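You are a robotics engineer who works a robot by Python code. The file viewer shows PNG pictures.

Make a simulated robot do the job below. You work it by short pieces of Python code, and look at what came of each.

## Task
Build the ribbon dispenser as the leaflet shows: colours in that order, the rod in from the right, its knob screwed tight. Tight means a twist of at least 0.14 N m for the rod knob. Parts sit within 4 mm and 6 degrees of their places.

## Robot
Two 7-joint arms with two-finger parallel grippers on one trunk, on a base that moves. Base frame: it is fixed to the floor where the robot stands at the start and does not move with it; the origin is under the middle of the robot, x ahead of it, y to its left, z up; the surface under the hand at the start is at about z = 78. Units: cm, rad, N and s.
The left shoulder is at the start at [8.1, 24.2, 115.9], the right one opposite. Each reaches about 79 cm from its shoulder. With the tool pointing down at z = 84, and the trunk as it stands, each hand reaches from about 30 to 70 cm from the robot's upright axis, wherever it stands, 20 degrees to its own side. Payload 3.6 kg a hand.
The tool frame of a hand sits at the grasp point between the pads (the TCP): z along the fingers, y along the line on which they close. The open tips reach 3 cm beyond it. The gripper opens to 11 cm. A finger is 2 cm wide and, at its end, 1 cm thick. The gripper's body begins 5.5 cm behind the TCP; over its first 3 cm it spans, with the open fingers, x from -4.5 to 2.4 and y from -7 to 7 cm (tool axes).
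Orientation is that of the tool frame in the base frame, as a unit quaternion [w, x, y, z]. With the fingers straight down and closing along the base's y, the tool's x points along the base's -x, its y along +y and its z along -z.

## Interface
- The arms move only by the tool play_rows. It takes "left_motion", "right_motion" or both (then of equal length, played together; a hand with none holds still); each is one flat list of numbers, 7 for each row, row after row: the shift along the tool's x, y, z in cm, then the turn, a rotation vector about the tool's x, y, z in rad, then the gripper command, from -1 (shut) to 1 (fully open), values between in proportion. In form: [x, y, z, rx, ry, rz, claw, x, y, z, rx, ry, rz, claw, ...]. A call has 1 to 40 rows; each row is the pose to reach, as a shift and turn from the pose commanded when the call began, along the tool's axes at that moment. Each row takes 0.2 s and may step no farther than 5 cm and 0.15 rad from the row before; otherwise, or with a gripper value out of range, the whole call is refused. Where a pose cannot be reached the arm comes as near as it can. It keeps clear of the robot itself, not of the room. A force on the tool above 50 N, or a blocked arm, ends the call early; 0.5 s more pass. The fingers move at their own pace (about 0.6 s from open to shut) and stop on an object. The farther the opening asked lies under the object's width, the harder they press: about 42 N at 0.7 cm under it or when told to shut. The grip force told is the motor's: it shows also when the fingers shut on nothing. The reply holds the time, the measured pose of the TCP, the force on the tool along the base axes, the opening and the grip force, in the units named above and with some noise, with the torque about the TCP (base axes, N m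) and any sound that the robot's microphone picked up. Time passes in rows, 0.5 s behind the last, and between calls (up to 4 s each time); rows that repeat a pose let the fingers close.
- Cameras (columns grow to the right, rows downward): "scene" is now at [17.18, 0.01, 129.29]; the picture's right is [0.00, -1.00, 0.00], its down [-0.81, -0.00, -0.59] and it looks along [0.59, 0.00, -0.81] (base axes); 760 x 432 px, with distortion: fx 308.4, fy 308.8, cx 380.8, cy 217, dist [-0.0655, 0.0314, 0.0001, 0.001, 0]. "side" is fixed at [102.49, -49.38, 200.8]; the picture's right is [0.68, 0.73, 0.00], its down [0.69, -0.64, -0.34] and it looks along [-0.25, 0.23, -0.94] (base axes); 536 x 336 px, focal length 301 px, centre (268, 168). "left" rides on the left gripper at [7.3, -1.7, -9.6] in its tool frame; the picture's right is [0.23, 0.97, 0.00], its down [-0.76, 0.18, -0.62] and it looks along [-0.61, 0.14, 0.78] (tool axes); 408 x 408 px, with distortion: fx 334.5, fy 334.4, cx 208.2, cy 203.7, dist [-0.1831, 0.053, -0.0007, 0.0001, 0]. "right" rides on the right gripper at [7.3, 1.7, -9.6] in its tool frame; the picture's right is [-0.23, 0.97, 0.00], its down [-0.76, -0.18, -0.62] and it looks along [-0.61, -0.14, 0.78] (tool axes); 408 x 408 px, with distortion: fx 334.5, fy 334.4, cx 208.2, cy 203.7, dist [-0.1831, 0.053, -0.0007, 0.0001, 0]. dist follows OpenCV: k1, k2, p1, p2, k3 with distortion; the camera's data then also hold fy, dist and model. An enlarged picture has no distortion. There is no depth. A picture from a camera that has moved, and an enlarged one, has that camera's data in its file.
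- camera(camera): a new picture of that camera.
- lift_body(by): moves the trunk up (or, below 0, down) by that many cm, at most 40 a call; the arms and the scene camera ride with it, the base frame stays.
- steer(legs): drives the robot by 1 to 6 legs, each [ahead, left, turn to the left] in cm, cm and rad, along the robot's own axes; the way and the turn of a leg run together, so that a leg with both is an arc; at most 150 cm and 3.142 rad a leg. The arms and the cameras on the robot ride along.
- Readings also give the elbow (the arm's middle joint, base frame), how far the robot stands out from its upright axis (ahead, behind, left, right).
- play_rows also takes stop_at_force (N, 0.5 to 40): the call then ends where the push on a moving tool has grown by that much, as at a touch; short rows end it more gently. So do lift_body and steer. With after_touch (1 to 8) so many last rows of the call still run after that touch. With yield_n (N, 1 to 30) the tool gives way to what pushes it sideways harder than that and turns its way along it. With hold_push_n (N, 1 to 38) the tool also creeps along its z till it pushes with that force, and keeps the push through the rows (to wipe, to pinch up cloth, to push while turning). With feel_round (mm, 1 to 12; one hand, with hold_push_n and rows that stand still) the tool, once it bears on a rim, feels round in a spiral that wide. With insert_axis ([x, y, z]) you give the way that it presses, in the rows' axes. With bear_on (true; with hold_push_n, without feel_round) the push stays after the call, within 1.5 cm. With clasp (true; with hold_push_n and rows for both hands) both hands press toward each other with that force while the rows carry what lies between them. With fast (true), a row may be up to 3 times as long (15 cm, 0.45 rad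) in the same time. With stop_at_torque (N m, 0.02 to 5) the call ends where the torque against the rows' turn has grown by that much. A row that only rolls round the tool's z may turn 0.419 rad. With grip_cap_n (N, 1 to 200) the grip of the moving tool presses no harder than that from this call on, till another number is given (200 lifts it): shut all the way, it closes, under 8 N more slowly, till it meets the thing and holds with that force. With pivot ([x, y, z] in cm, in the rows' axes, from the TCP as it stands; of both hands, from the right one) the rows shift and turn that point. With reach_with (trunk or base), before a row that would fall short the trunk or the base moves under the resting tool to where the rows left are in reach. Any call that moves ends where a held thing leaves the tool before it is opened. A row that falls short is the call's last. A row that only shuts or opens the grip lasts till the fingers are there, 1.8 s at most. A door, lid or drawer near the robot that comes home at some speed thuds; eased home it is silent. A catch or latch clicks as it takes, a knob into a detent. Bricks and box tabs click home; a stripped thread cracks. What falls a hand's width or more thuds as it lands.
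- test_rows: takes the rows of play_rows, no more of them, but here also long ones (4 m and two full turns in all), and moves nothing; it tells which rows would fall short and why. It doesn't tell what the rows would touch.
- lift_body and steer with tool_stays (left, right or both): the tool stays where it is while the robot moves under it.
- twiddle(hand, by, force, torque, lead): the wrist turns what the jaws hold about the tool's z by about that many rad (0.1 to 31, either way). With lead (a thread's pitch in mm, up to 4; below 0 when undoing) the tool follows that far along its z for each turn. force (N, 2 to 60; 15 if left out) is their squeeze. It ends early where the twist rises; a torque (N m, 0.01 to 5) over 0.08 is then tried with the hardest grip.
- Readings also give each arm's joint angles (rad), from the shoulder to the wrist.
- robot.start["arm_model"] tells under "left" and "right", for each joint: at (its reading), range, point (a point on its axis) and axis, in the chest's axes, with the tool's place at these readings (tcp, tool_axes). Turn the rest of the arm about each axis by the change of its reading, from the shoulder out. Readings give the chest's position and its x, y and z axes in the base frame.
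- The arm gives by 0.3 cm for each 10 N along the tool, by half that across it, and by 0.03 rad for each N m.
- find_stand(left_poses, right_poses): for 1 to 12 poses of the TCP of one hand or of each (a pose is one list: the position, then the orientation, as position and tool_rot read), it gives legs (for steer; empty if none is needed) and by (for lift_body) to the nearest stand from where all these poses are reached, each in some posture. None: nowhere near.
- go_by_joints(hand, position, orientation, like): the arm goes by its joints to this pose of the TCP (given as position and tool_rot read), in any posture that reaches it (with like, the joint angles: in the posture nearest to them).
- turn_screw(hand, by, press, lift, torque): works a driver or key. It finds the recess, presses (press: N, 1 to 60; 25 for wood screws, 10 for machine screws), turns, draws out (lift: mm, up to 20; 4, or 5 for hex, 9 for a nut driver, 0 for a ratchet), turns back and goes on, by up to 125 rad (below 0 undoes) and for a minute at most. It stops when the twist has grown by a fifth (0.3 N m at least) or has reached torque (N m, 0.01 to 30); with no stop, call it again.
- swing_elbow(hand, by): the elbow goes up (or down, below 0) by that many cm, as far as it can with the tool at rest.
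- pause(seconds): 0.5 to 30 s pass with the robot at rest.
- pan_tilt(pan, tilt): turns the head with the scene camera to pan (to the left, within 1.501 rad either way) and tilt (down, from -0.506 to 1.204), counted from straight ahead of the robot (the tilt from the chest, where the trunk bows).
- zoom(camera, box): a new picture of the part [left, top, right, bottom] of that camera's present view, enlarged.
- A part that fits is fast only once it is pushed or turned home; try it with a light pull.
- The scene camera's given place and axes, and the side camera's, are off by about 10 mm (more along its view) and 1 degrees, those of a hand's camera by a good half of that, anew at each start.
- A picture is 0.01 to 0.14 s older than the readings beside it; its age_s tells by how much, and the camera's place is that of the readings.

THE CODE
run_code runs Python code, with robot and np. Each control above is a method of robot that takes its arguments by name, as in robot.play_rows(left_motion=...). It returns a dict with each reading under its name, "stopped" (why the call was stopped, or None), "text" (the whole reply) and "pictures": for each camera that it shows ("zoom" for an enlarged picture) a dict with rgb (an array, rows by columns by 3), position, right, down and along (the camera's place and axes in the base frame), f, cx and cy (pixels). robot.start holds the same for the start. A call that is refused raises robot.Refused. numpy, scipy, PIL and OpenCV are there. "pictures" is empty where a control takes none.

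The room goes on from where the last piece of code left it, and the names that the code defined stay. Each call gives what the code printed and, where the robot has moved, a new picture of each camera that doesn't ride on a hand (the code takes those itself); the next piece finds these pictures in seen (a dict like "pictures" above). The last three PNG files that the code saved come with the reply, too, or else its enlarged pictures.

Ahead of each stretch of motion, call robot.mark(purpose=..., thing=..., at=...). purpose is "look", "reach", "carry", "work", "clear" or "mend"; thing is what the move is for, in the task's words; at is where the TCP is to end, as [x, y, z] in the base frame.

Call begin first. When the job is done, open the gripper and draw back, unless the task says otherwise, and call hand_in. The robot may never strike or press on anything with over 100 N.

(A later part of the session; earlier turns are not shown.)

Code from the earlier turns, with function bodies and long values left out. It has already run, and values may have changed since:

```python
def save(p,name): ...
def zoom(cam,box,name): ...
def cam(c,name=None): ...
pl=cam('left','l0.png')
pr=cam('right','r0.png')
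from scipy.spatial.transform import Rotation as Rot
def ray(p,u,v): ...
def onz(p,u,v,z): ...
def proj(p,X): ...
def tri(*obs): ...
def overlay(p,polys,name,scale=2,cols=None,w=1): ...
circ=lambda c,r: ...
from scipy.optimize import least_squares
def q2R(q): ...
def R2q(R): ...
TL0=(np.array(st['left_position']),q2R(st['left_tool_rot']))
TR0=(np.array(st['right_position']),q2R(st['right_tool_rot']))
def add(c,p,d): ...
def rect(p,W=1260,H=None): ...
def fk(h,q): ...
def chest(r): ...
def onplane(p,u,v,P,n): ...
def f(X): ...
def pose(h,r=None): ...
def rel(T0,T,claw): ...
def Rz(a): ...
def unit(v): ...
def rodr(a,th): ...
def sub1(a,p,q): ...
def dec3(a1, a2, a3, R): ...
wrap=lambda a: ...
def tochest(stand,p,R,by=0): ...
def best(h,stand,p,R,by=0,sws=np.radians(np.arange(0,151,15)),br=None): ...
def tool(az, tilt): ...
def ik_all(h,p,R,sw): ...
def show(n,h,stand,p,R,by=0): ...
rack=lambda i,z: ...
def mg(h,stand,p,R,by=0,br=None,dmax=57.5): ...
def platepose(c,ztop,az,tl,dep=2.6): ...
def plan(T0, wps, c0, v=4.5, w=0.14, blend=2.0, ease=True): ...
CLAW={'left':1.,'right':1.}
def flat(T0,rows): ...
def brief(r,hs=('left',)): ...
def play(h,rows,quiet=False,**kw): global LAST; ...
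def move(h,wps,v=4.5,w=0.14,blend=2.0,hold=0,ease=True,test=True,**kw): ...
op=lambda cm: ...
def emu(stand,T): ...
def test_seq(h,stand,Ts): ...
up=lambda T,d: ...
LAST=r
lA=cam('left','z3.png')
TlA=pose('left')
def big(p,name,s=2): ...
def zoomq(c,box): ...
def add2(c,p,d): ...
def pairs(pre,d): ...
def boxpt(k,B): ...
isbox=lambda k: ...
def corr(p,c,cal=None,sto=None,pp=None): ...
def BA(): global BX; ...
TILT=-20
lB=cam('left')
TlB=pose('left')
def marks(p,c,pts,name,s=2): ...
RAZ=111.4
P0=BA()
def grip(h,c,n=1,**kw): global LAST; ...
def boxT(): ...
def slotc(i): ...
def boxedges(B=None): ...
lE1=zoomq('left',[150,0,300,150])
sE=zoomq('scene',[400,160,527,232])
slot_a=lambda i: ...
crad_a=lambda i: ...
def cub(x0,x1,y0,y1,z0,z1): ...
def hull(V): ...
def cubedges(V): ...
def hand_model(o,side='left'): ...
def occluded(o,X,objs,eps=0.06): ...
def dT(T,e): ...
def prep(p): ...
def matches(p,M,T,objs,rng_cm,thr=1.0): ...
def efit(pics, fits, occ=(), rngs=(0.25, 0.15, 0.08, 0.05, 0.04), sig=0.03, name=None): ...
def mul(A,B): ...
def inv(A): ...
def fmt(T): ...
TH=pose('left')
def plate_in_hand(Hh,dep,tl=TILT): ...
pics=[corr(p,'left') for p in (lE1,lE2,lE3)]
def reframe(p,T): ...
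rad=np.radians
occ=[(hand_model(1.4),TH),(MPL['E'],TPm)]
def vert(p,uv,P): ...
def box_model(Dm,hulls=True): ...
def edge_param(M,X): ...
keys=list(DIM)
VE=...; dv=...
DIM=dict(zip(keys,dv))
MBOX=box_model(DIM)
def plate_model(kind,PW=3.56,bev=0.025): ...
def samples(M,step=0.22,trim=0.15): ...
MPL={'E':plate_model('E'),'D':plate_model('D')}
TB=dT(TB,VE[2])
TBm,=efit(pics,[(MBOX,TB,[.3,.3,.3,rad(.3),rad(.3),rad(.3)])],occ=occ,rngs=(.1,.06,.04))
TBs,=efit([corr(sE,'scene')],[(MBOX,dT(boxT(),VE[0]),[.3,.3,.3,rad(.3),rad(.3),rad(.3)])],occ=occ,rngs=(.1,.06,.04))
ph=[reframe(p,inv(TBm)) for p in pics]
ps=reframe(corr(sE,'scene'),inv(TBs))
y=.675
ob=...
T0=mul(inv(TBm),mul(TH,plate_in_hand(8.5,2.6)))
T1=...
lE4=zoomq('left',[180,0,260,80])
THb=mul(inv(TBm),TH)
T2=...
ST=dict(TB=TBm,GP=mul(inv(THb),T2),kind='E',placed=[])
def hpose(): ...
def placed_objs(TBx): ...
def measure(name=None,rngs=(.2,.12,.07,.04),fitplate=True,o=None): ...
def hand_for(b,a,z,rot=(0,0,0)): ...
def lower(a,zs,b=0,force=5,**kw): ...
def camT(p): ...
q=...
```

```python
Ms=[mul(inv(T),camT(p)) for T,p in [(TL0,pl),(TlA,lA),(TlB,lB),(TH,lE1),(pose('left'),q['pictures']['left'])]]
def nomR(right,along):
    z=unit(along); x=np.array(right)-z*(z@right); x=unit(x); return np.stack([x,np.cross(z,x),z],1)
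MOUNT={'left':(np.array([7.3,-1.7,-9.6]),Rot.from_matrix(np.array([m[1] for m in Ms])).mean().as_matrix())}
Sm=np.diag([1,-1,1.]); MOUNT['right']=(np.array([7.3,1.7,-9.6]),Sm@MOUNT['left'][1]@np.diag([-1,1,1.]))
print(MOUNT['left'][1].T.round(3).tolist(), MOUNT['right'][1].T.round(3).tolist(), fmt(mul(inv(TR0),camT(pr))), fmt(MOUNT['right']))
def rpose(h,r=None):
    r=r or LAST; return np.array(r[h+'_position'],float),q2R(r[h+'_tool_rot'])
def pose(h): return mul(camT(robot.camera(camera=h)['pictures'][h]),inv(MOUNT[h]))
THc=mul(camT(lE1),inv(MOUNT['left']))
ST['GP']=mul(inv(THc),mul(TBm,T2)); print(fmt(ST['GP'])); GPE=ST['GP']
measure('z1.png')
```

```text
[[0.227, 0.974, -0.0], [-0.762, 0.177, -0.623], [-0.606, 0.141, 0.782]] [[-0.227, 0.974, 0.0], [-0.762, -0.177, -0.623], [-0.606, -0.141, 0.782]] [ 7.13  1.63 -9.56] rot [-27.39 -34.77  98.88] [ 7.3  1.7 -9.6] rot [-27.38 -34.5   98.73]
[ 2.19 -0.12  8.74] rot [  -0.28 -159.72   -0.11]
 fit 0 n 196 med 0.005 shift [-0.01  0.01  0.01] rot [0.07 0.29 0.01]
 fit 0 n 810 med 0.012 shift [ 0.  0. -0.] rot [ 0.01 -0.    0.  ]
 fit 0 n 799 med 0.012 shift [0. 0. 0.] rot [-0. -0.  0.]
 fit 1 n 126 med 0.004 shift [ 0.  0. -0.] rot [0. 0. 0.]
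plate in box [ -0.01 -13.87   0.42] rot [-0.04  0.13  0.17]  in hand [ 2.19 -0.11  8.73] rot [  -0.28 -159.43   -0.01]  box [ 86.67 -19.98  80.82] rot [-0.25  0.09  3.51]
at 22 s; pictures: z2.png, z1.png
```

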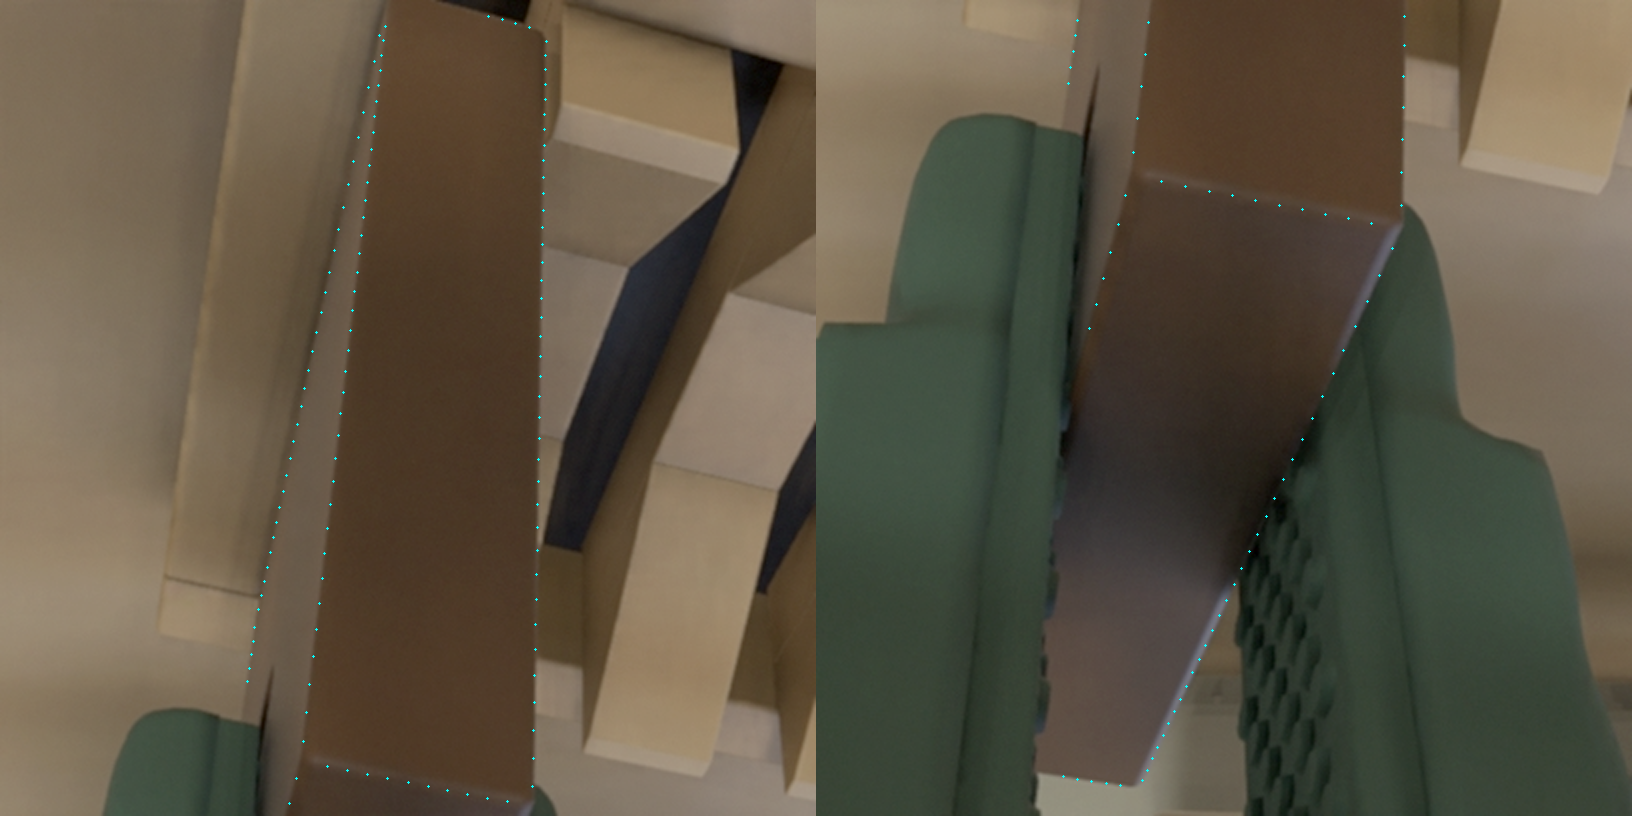

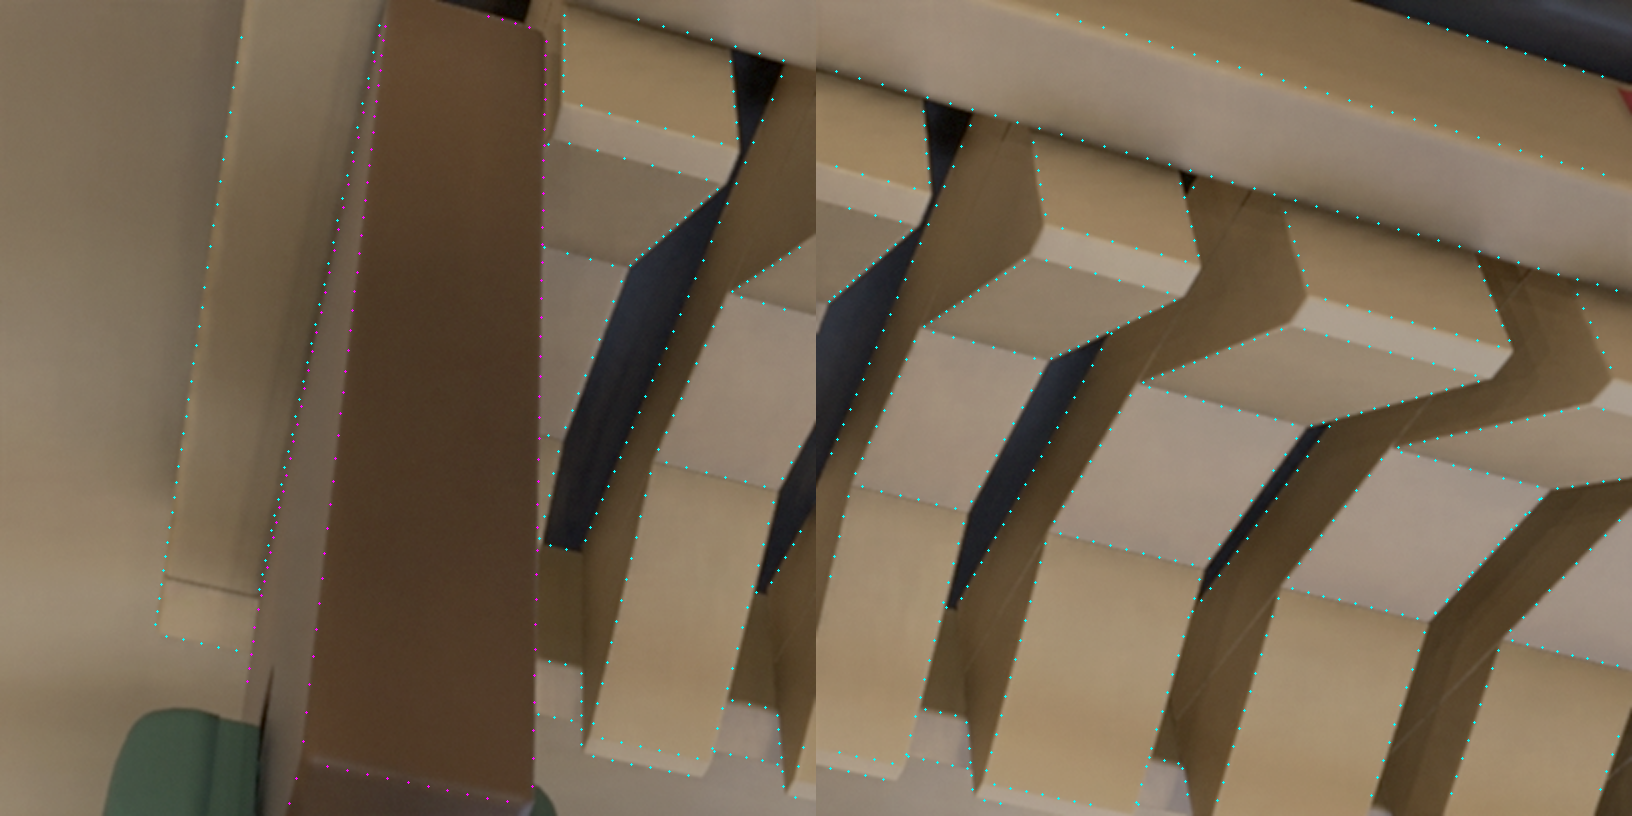

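```python
lower(slot_a(8)+.01,[.35,.2,.05,-.1,-.3,-.6,-1.0,-1.4,-1.7,-1.9,-2.05,-2.15,-2.25,-2.35],force=6)
measure('z1.png')
```

```text
left t 25.0 p [ 86.63 -33.72  87.83] F [-1.8, -0.7, -1.1] T [-0.01, 0.12, 0.03] open 1.36 g 42.0 elb [62.74, -10.67, 109.89] q [ 1.55  0.05 -1.61  1.15  1.54 -1.53  1.6 ]
  >> stopped in row 14 (left hand): the force on the tool changed by as much as was asked; the commanded pose now lies on the row's line, as far along as the tool got ["left joints allow a turn about the tool's z of: [4.538, -1.396]", "stopped in row 14 (left hand): the force on the tool changed by as much as was asked; the commanded pose now lies on the row's line, as far along as the tool got"]
plate by kinematics [ -0.18 -13.73  -1.87] rot [-0.07  0.29  0.14]
 fit 0 n 176 med 0.006 shift [0.01 0.   0.  ] rot [ 0.06 -0.05 -0.07]
 fit 0 n 658 med 0.008 shift [-0.13  0.05  0.07] rot [-0.04 -0.04 -0.03]
 fit 0 n 641 med 0.008 shift [-0. -0.  0.] rot [-0. -0. -0.]
 fit 1 n 96 med 0.005 shift [ 0. -0. -0.] rot [0. 0. 0.]
plate in box [ -0.04 -13.78  -1.94] rot [0.03 0.28 0.1 ]  in hand [ 2.18 -0.1   8.73] rot [  -0.16 -159.48    0.06]  box [ 86.54 -19.93  80.89] rot [-0.29  0.05  3.48]
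at 25 s; pictures: scene, side, z2.png, z1.png
```

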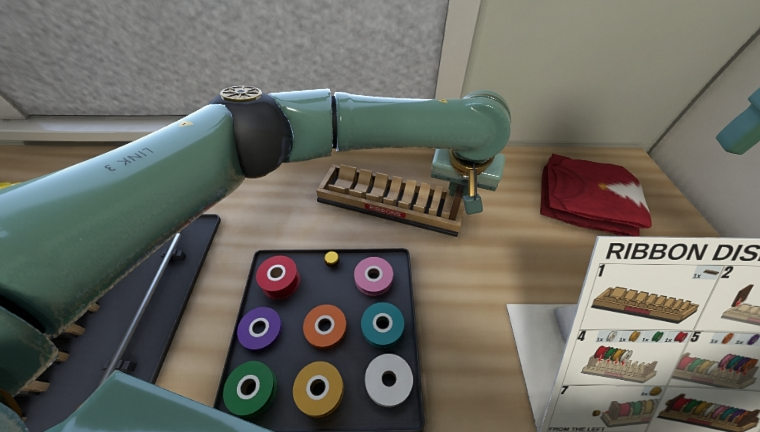

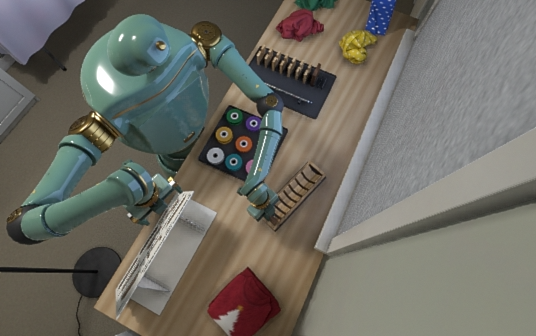

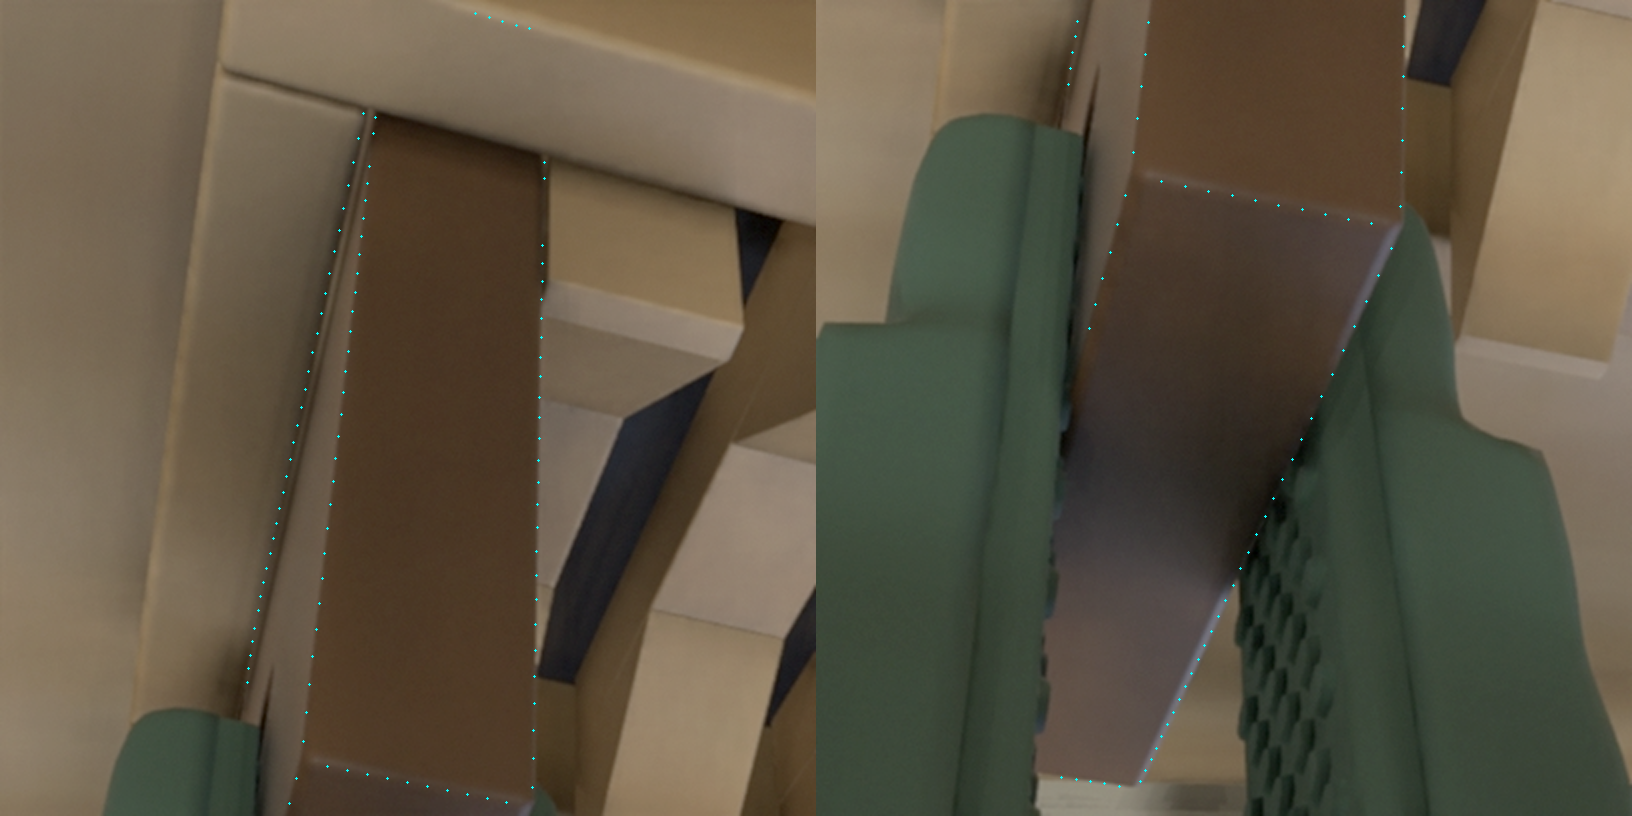

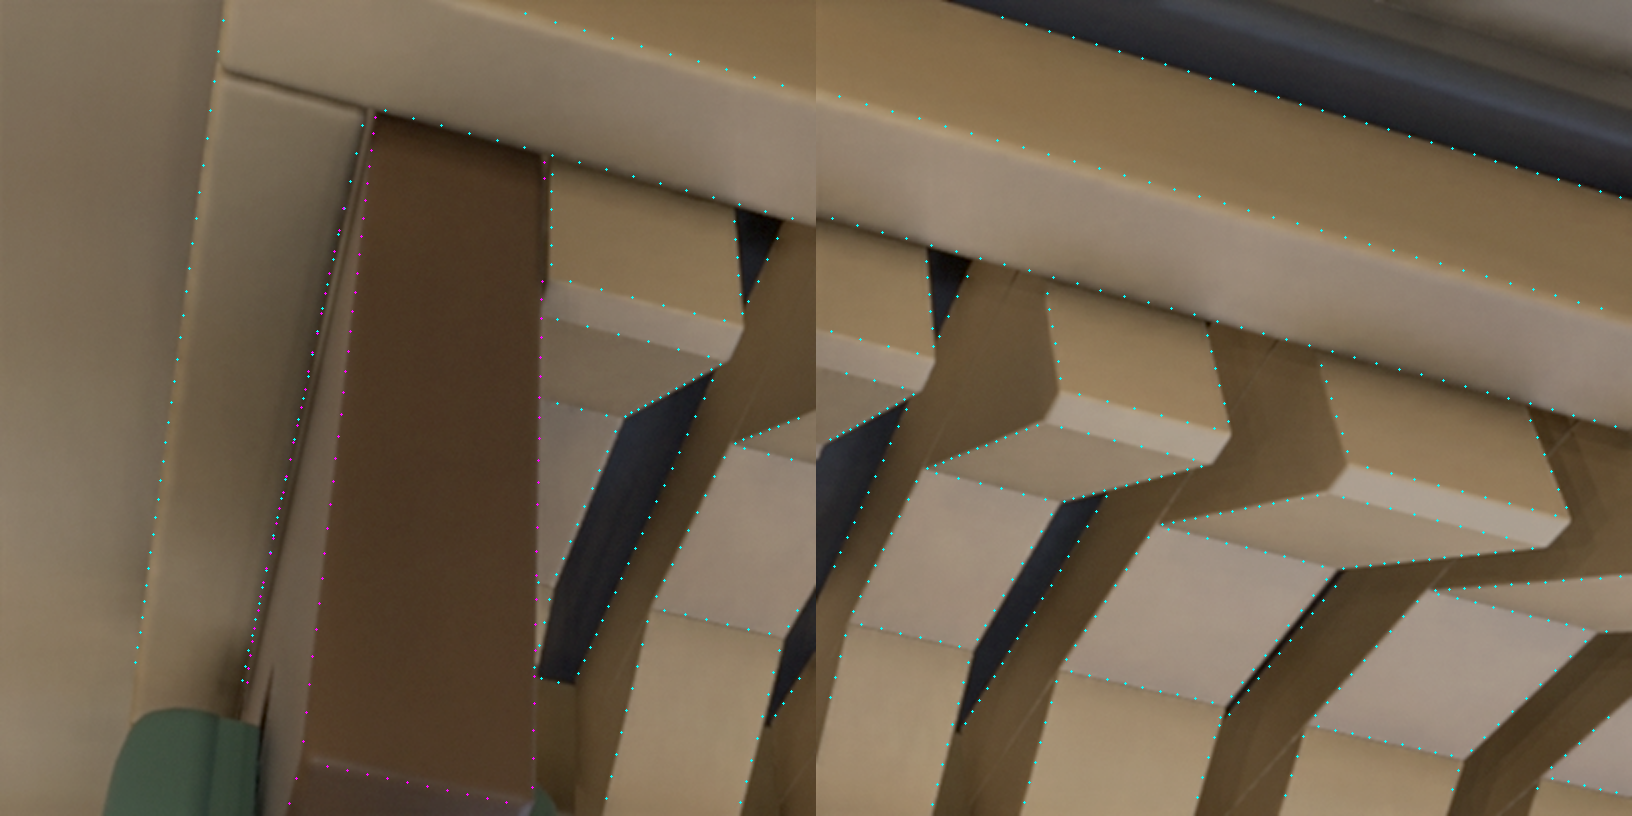

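```python
def brief(r,hs=('left',)):
    for h in hs: print(h,'t',r['time_s'],'p',np.array(r[h+'_position']),'F',r[h+'_ft_force'],'T',r[h+'_torque'],'open',r[h+'_opening'],'g',r[h+'_gripper_force'],'elb',r[h+'_elbow'],'q',np.round(r[h+'_joint angles'],2))
    known=('time_s','left_','right_','trunk','robot x','stands','chest','head pan','left joints','right joints')
    ex=[l for l in r['text'].split('\n') if not l.startswith(known)]
    if ex: print('  >>',ex)
rk=np.array([np.cos(rad(21.3)),np.sin(rad(21.3)),0])
RACK={1:np.mean([P0[k] for k in ('E1fl','E1fr','E1nl','E1nr')],0),2:np.mean([P0[k] for k in ('D1fl','D1fr','D1nl','D1nr')],0)}
for i in range(3,9): RACK[i]=RACK[2]-4.0*(i-2)*rk
HH={'E':8.5,'D':6.5}
def rackT(i):
    k='E' if i<2 else 'D'; return (RACK[i]-[0,0,HH[k]],Rz(rad(RAZ-180)))
def release_and_reach(i,dep,slot,o1=2.2,lift=5.5,db=0.,shift=0.):
    kind='E' if i<2 else 'D'; T=pose('left'); oc=op(2.8 if kind=='E' else 2.5)
    GPn=plate_in_hand(HH[kind],dep); GPn=mul(GPn,(np.array([-db,0,0.]),np.eye(3))); G=mul(rackT(i),inv(GPn))
    robot.mark(purpose='clear',thing='end plate' if ST['kind']=='E' else 'divider',at=list(T[0]+[0,0,lift]))
    T1=(T[0]+ST['TB'][1][:,1]*shift,T[1])
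    play('left',[(T1[0],T1[1],op(o1))]*(2 if shift else 1)); ST['placed'].append((ST['kind'],slot))
    robot.mark(purpose='reach',thing='end plate' if kind=='E' else 'divider',at=list(G[0]))
    zc=95.; mid=np.array([66.,4.,zc]) if i<6 else np.array([58.,6.,zc])
    move('left',[(T1[0]+[0,0,lift*.55],T[1],op(o1)),(T1[0]+[0,0,lift],T[1],op(o1)),(mid,tool(147,TILT),oc),(G[0]+[0,0,6],G[1],oc),(G[0]+[0,0,2.5],G[1],oc),(G[0],G[1],oc)],blend=2.5)
    ST['kind']=kind; ST['GP']=GPn; ST['i']=i
    return check_rack(i)
def check_rack(i,name='z1.png'):
    TH=pose('left'); kind=ST['kind']; pics=[corr(zoomq('left',b),'left') for b in ([140,0,290,150],[140,110,280,250])]
    TP,=efit(pics,[(MPL[kind],rackT(i),[.25,.25,.2,rad(.7),rad(.5),rad(.5)])],occ=[(hand_model(LAST['left_opening']),TH)],rngs=(.3,.2,.12,.07,.04),name=name)
    ST['GP']=mul(inv(TH),TP); print('plate in hand',fmt(ST['GP']),'top centre',(mul(ST['GP'],(np.array([0,0,HH[kind]-1.5]),np.eye(3))))[0]); return TP
release_and_reach(1,2.6,8)
a=zoomq('scene',[380,150,507,240]); big(a,'z2.png',1)
```

```text
left t 25.5 p [ 86.56 -33.63  87.74] F [0.3, -0.3, -0.6] T [0.03, 0.0, 0.0] open 2.13 g 0.1 elb [62.74, -10.67, 109.89] q [ 1.54  0.04 -1.61  1.14  1.54 -1.53  1.6 ]
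left t 29.9 p [53.39 27.77 87.27] F [0.2, 0.5, 0.3] T [-0.02, -0.02, -0.01] open 2.73 g 0.1 elb [28.48, 19.16, 115.94] q [ 1.36  1.69 -1.62  1.32  2.52 -1.46 -1.39]
 fit 0 n 265 med 0.006 shift [-0.1  -0.1  -0.04] rot [-0.22  0.3   0.02]
plate in hand [ 2.17 -0.3   8.76] rot [  -0.01 -159.7    -0.11] top centre [-0.26 -0.29  2.2 ]
at 30 s; pictures: scene, side, z1.png, z2.png
```

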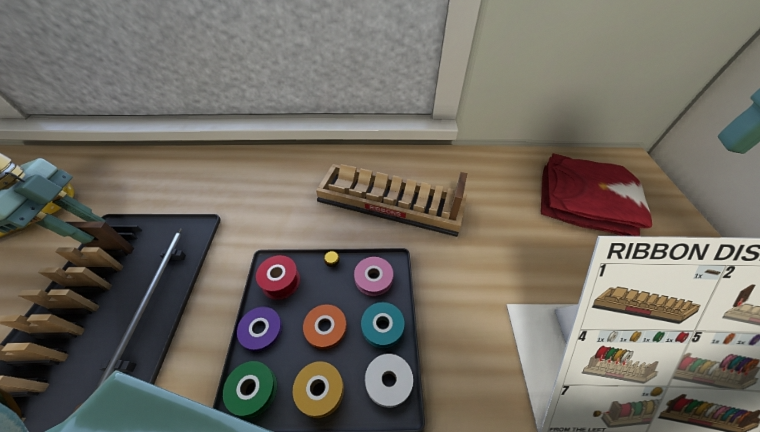

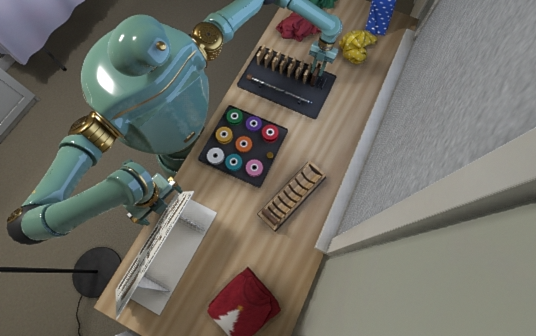

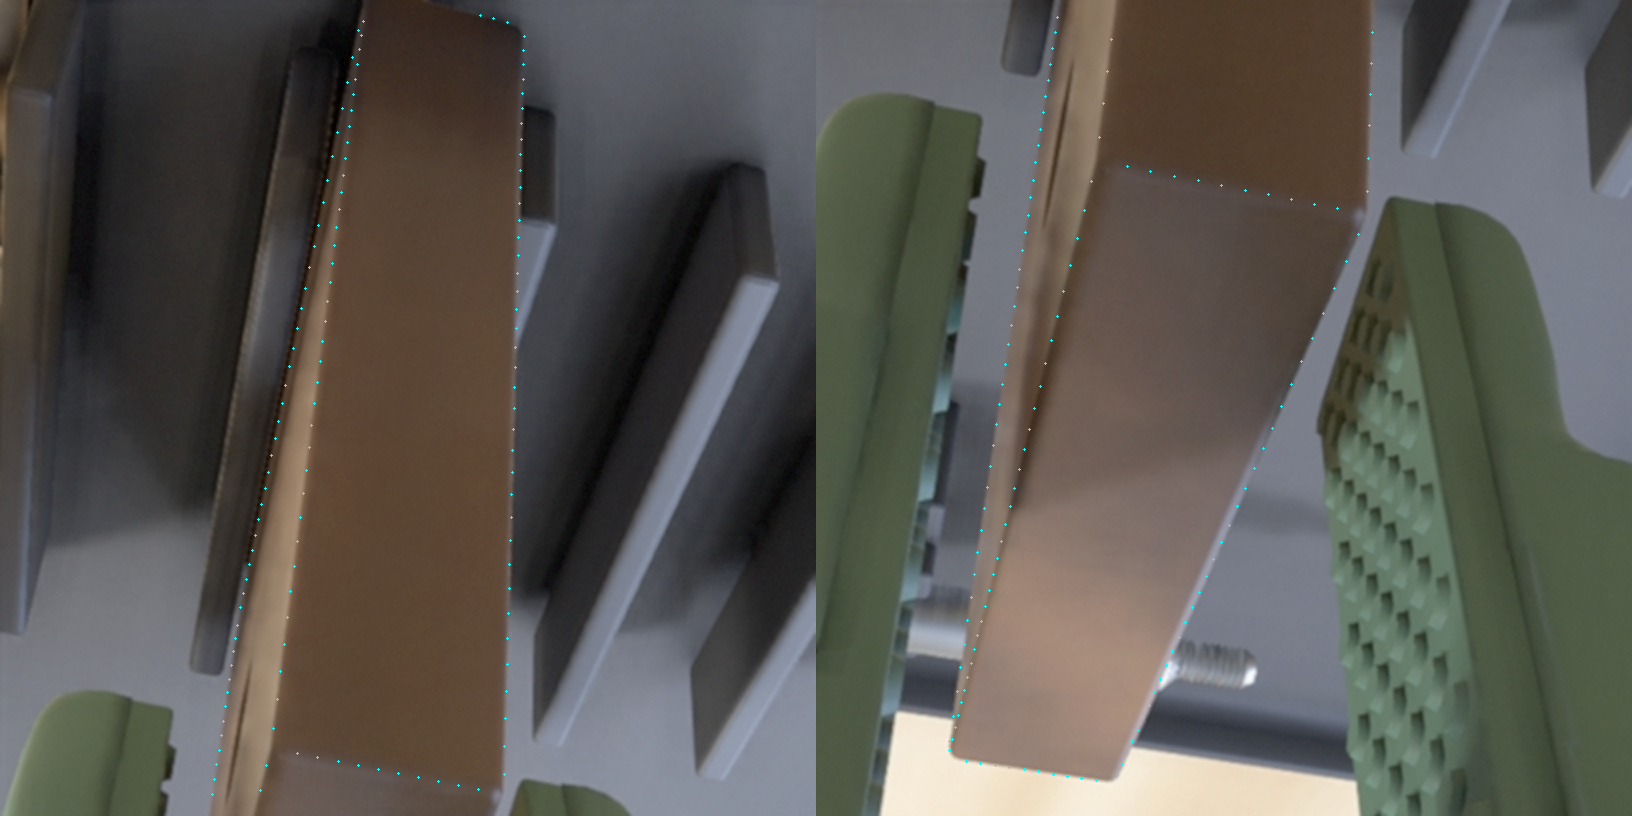

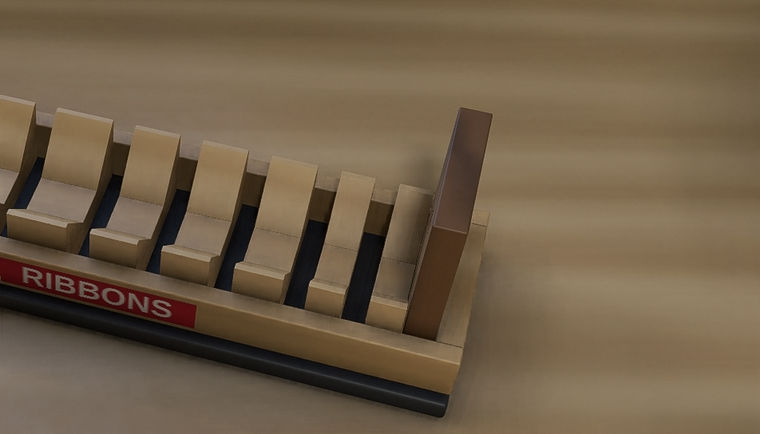

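```python
TB0=(np.array([86.62,-19.94,80.83]),Rz(rad(3.5)))
YC=-0.11
def grip_and_carry(slot,z=2.2,zc=97.5):
    kind=ST['kind']; th='end plate' if kind=='E' else 'divider'
    dy=mul(ST['GP'],(np.array([0,0,HH[kind]-1.5]),np.eye(3)))[0][1]-YC
    robot.mark(purpose='reach',thing=th,at=list(pose('left')[0]))
    global LAST
    r=robot.play_rows(left_motion=[0,float(dy),0,0,0,0,CLAW['left'],0,float(dy),0,0,0,0,-1] if abs(dy)>.12 else [0,float(dy),0,0,0,0,-1]); LAST=r; CLAW['left']=-1; brief(r)
    g=ST['GP']; ang=np.arctan2(g[1][0,2],g[1][2,2]); Rn=GPE[1]@Rot.from_rotvec([0,wrap(ang-np.arctan2(GPE[1][0,2],GPE[1][2,2])),0]).as_matrix()
    ST['GP']=(np.array([g[0][0],YC,g[0][2]]),Rn)
    if r['left_opening']<0.7: raise RuntimeError('empty grip')
    ST['TB']=TB0; H=hand_for(0,slot_a(slot),z); T=pose('left'); i=ST['i']
    robot.mark(purpose='carry',thing=th,at=list(hand_for(0,slot_a(slot),-2.1)[0]))
    mid=np.array([68.,6.,zc]) if i<6 else np.array([58.,7.,zc])
    move('left',[(T[0]+[0,0,3],T[1],-1),(T[0]+[0,0,8.5],T[1],-1),(mid,tool(147,TILT),-1),(H[0]+[0,0,5.5],H[1],-1),(H[0]+[0,0,2.5],H[1],-1),(H[0],H[1],-1)],blend=2.5)
    return measure('z1.png',rngs=(.35,.25,.15,.08,.05,.04))
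grip_and_carry(0)
```

```text
left t 30.6 p [53.25 27.78 87.46] F [0.1, -0.5, 1.3] T [-0.02, 0.04, 0.04] open 1.36 g 42.1 elb [28.7, 19.01, 116.16] q [ 1.36  1.69 -1.62  1.33  2.52 -1.47 -1.4 ]
left t 34.1 p [84.91 -6.02 92.08] F [0.0, -0.5, -1.0] T [0.04, -0.02, 0.0] open 1.35 g 42.2 elb [54.12, 9.39, 111.64] q [ 1.55  0.78 -1.48  1.56  1.61 -1.51  1.23]
 fit 0 n 195 med 0.003 shift [-0.03 -0.02 -0.35] rot [-0.11  0.27  0.11]
 fit 0 n 361 med 0.011 shift [ 0.11  0.08 -0.04] rot [ 0.12 -0.01  0.24]
 fit 0 n 110 med 0.011 shift [ 0.  0. -0.] rot [-0. -0. -0.]
 fit 1 n 126 med 0.004 shift [ 0. -0. -0.] rot [ 0. -0.  0.]
plate in box [-0.01 13.75  1.83] rot [-0.27 -0.11 -0.05]  in hand [ 2.32 -0.14  9.08] rot [  -0.46 -159.42   -0.24]  box [ 86.72 -19.86  80.79] rot [ 0.12 -0.01  3.74]
at 34 s; pictures: scene, side, z2.png, z1.png
```

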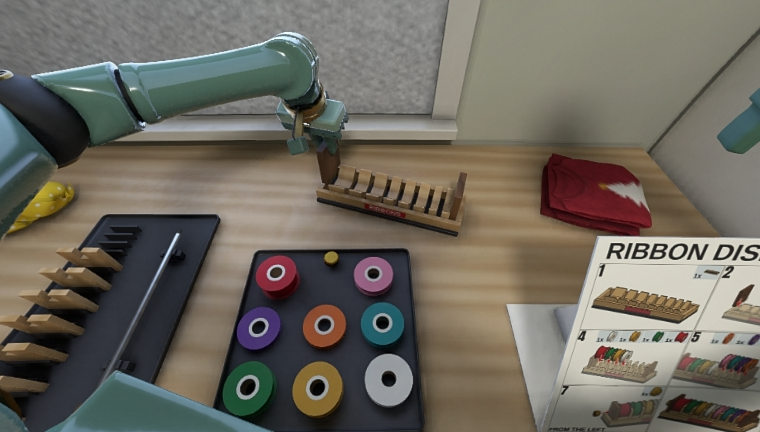

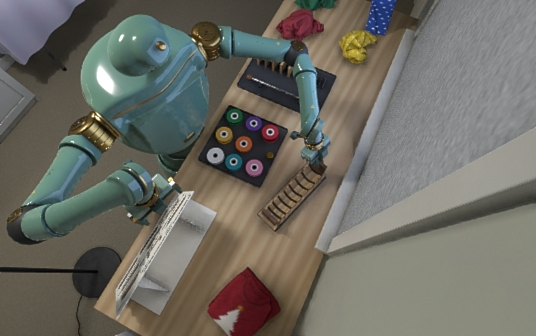

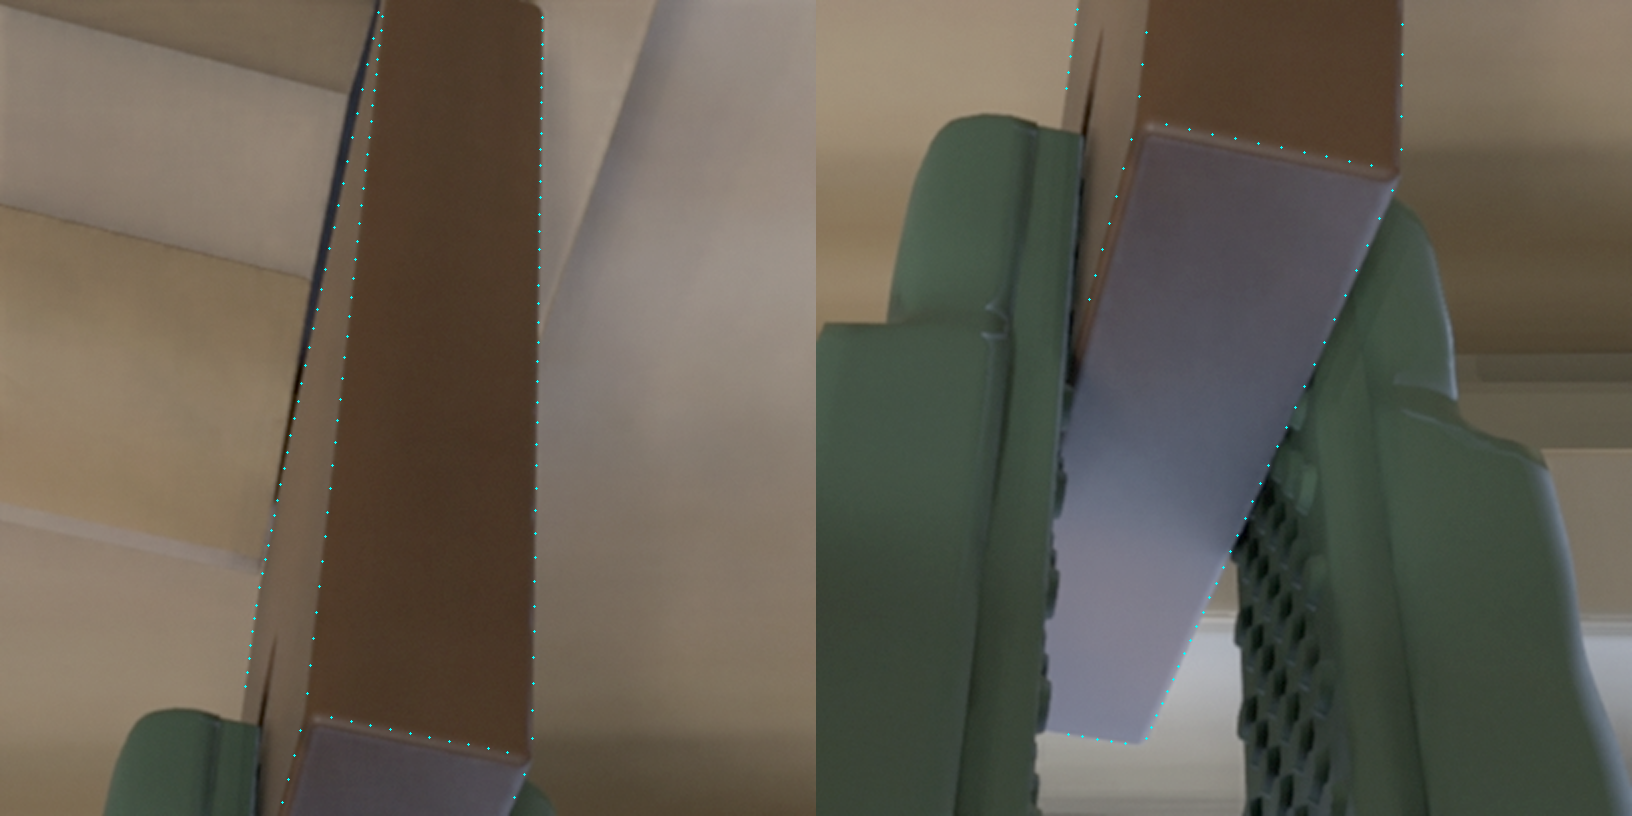

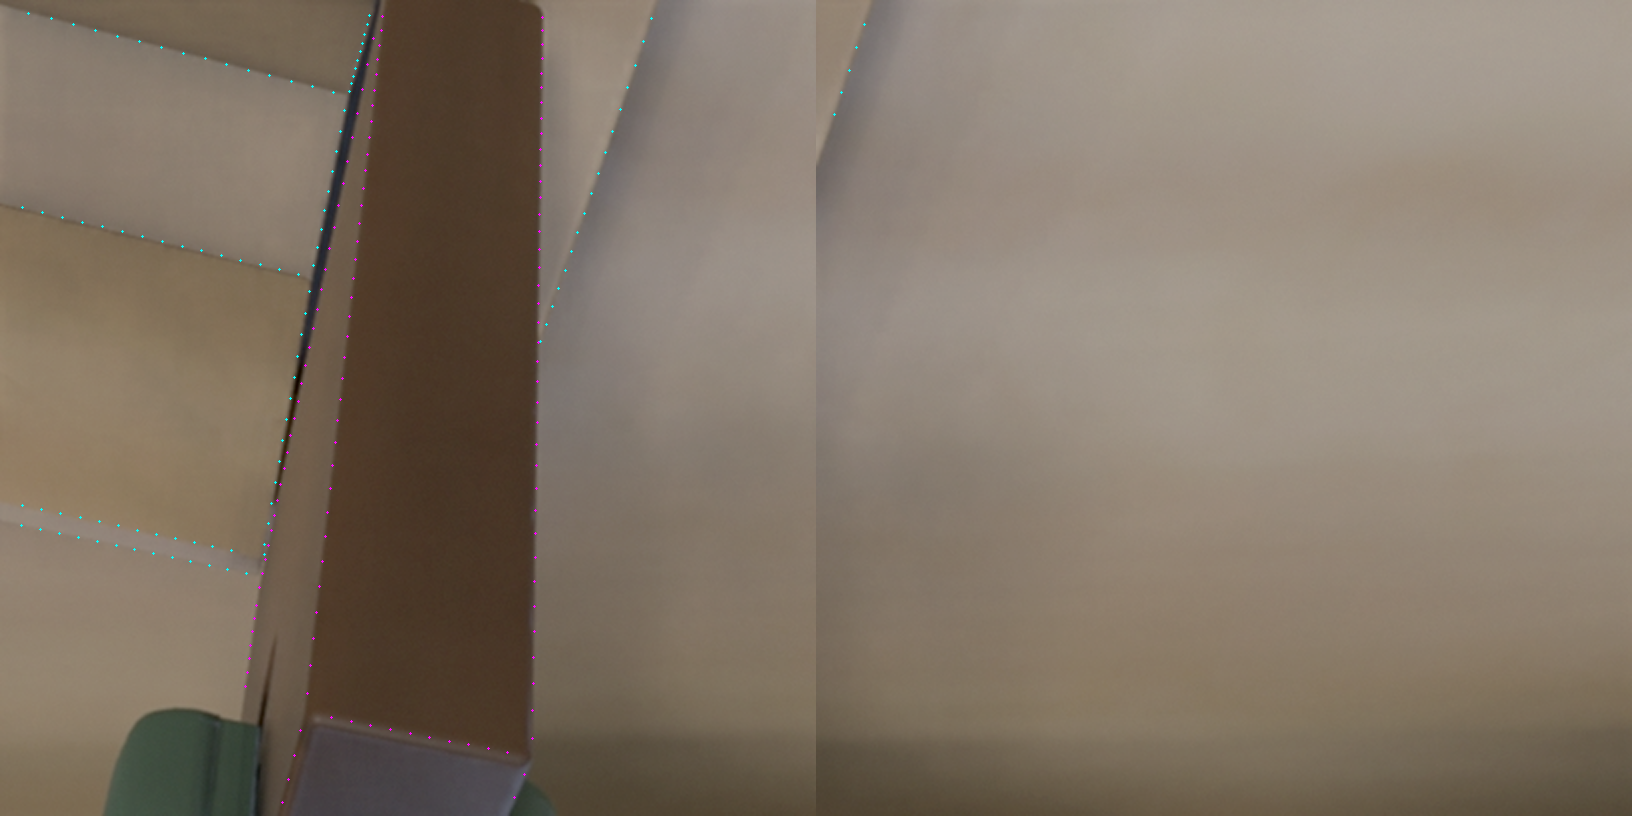

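```python
lower(slot_a(0)+.01,[1.75,1.55,1.35,1.0,.6,.25,.05,-.15,-.5,-1.0,-1.4,-1.7,-1.9,-2.05,-2.15,-2.25,-2.35],force=6)
measure('z1.png')
```

```text
left t 36.4 p [84.94 -6.07 90.47] F [0.2, 0.5, -0.1] T [0.01, 0.01, 0.02] open 1.35 g 42.5 elb [53.93, 9.42, 111.06] q [ 1.52  0.77 -1.48  1.54  1.58 -1.48  1.22]
  >> ["stopped in row 9 (left hand): the force on the tool changed by as much as was asked; the commanded pose now lies on the row's line, as far along as the tool got"]
plate by kinematics [ 0.07 14.06  0.33] rot [ 0.24  0.06 -0.05]
 fit 0 n 193 med 0.003 shift [-0.02  0.    0.01] rot [0.01 0.06 0.02]
 fit 0 n 418 med 0.010 shift [0.1  0.1  0.06] rot [0.04 0.01 0.02]
 fit 0 n 120 med 0.012 shift [ 0.  0. -0.] rot [-0.  0.  0.]
 fit 1 n 126 med 0.004 shift [-0. -0. -0.] rot [ 0. -0. -0.]
plate in box [-0.04 13.97  0.27] rot [ 0.21  0.1  -0.06]  in hand [ 2.33 -0.13  9.07] rot [  -0.48 -159.37   -0.21]  box [ 86.81 -19.76  80.85] rot [0.16 0.01 3.76]
at 36 s; pictures: scene, side, z2.png, z1.png
```

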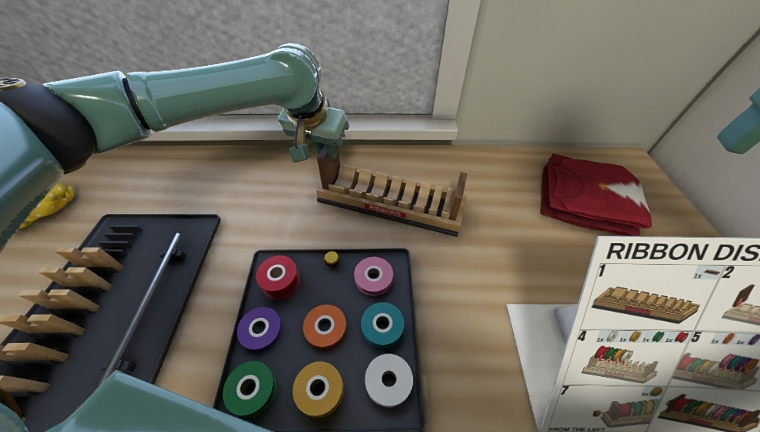

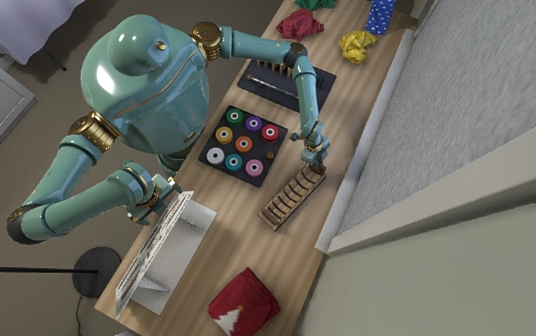

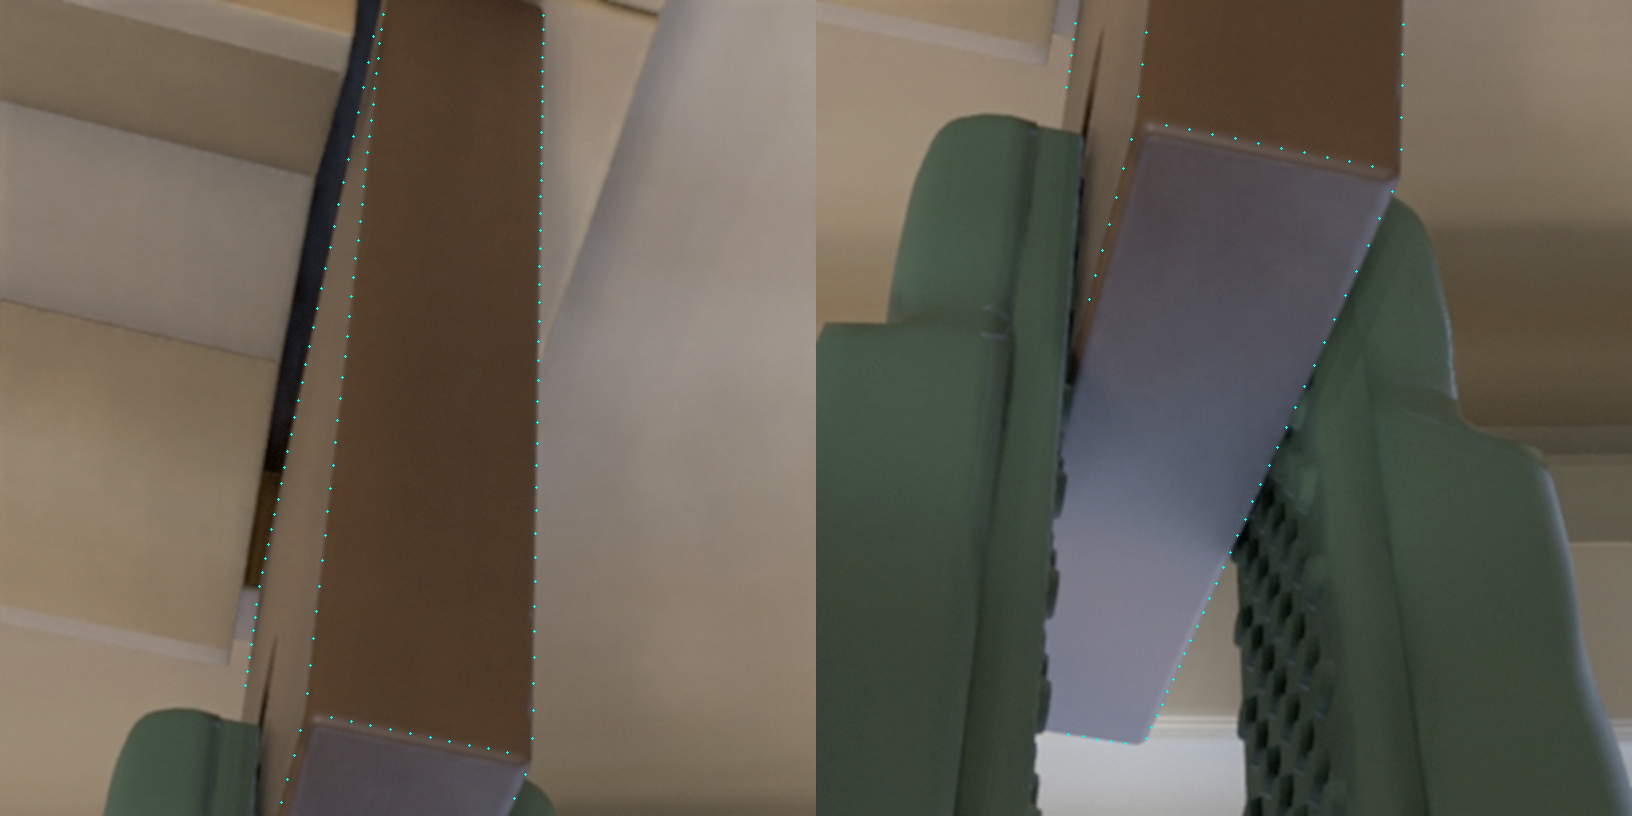

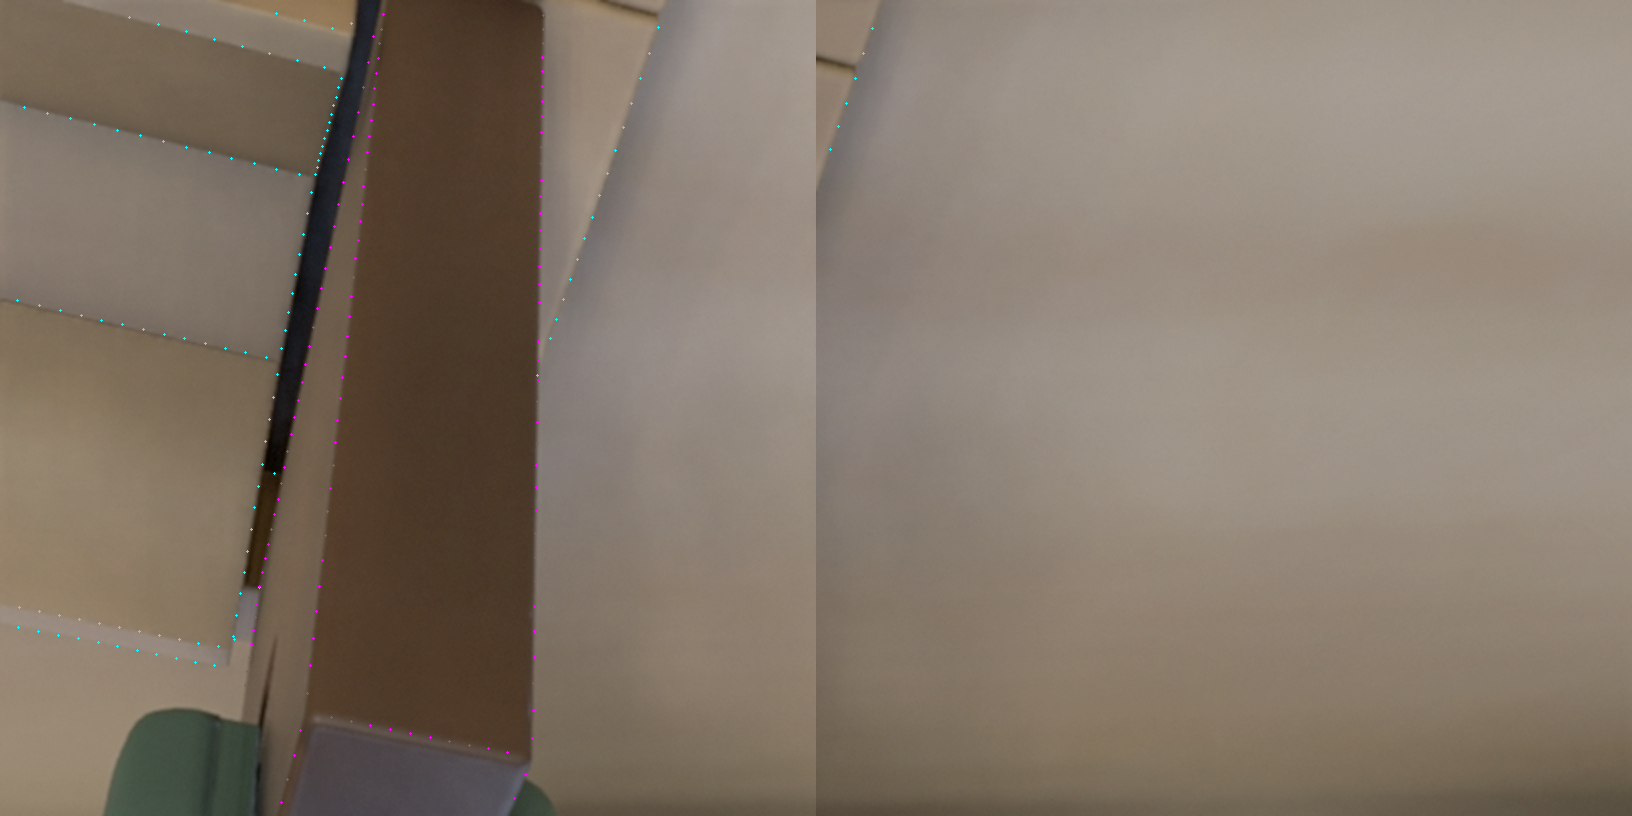

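```python
robot.mark(purpose='mend',thing='end plate',at=list(hand_for(0,slot_a(0),-2.1)[0]))
lower(slot_a(0),[.27,.2,.05,-.1,-.3,-.6,-1.0,-1.4,-1.7,-1.9,-2.05,-2.15,-2.25,-2.35],force=6)
measure()
```

```text
left t 39.6 p [84.9  -6.17 88.17] F [-0.5, -0.4, 0.1] T [-0.01, 0.03, 0.01] open 1.35 g 42.0 elb [54.16, 9.12, 109.7] q [ 1.47  0.76 -1.48  1.52  1.53 -1.43  1.21]
  >> ["stopped in row 14 (left hand): the force on the tool changed by as much as was asked; the commanded pose now lies on the row's line, as far along as the tool got"]
plate by kinematics [-0.03 13.61 -1.87] rot [-0.22 -0.   -0.04]
 fit 0 n 171 med 0.003 shift [ 0.02  0.02 -0.01] rot [ 0.12 -0.04  0.1 ]
 fit 0 n 495 med 0.007 shift [ 0.04 -0.14  0.04] rot [-0.02 -0.13 -0.  ]
plate in box [-0.05 13.77 -1.91] rot [-0.08  0.08  0.07]  in hand [ 2.32 -0.11  9.08] rot [  -0.6  -159.41   -0.02]  box [ 86.86 -19.9   80.88] rot [ 0.15 -0.12  3.76]
at 40 s; pictures: scene, side, 246_zoom.png, 247_zoom.png, 248_zoom.png
```

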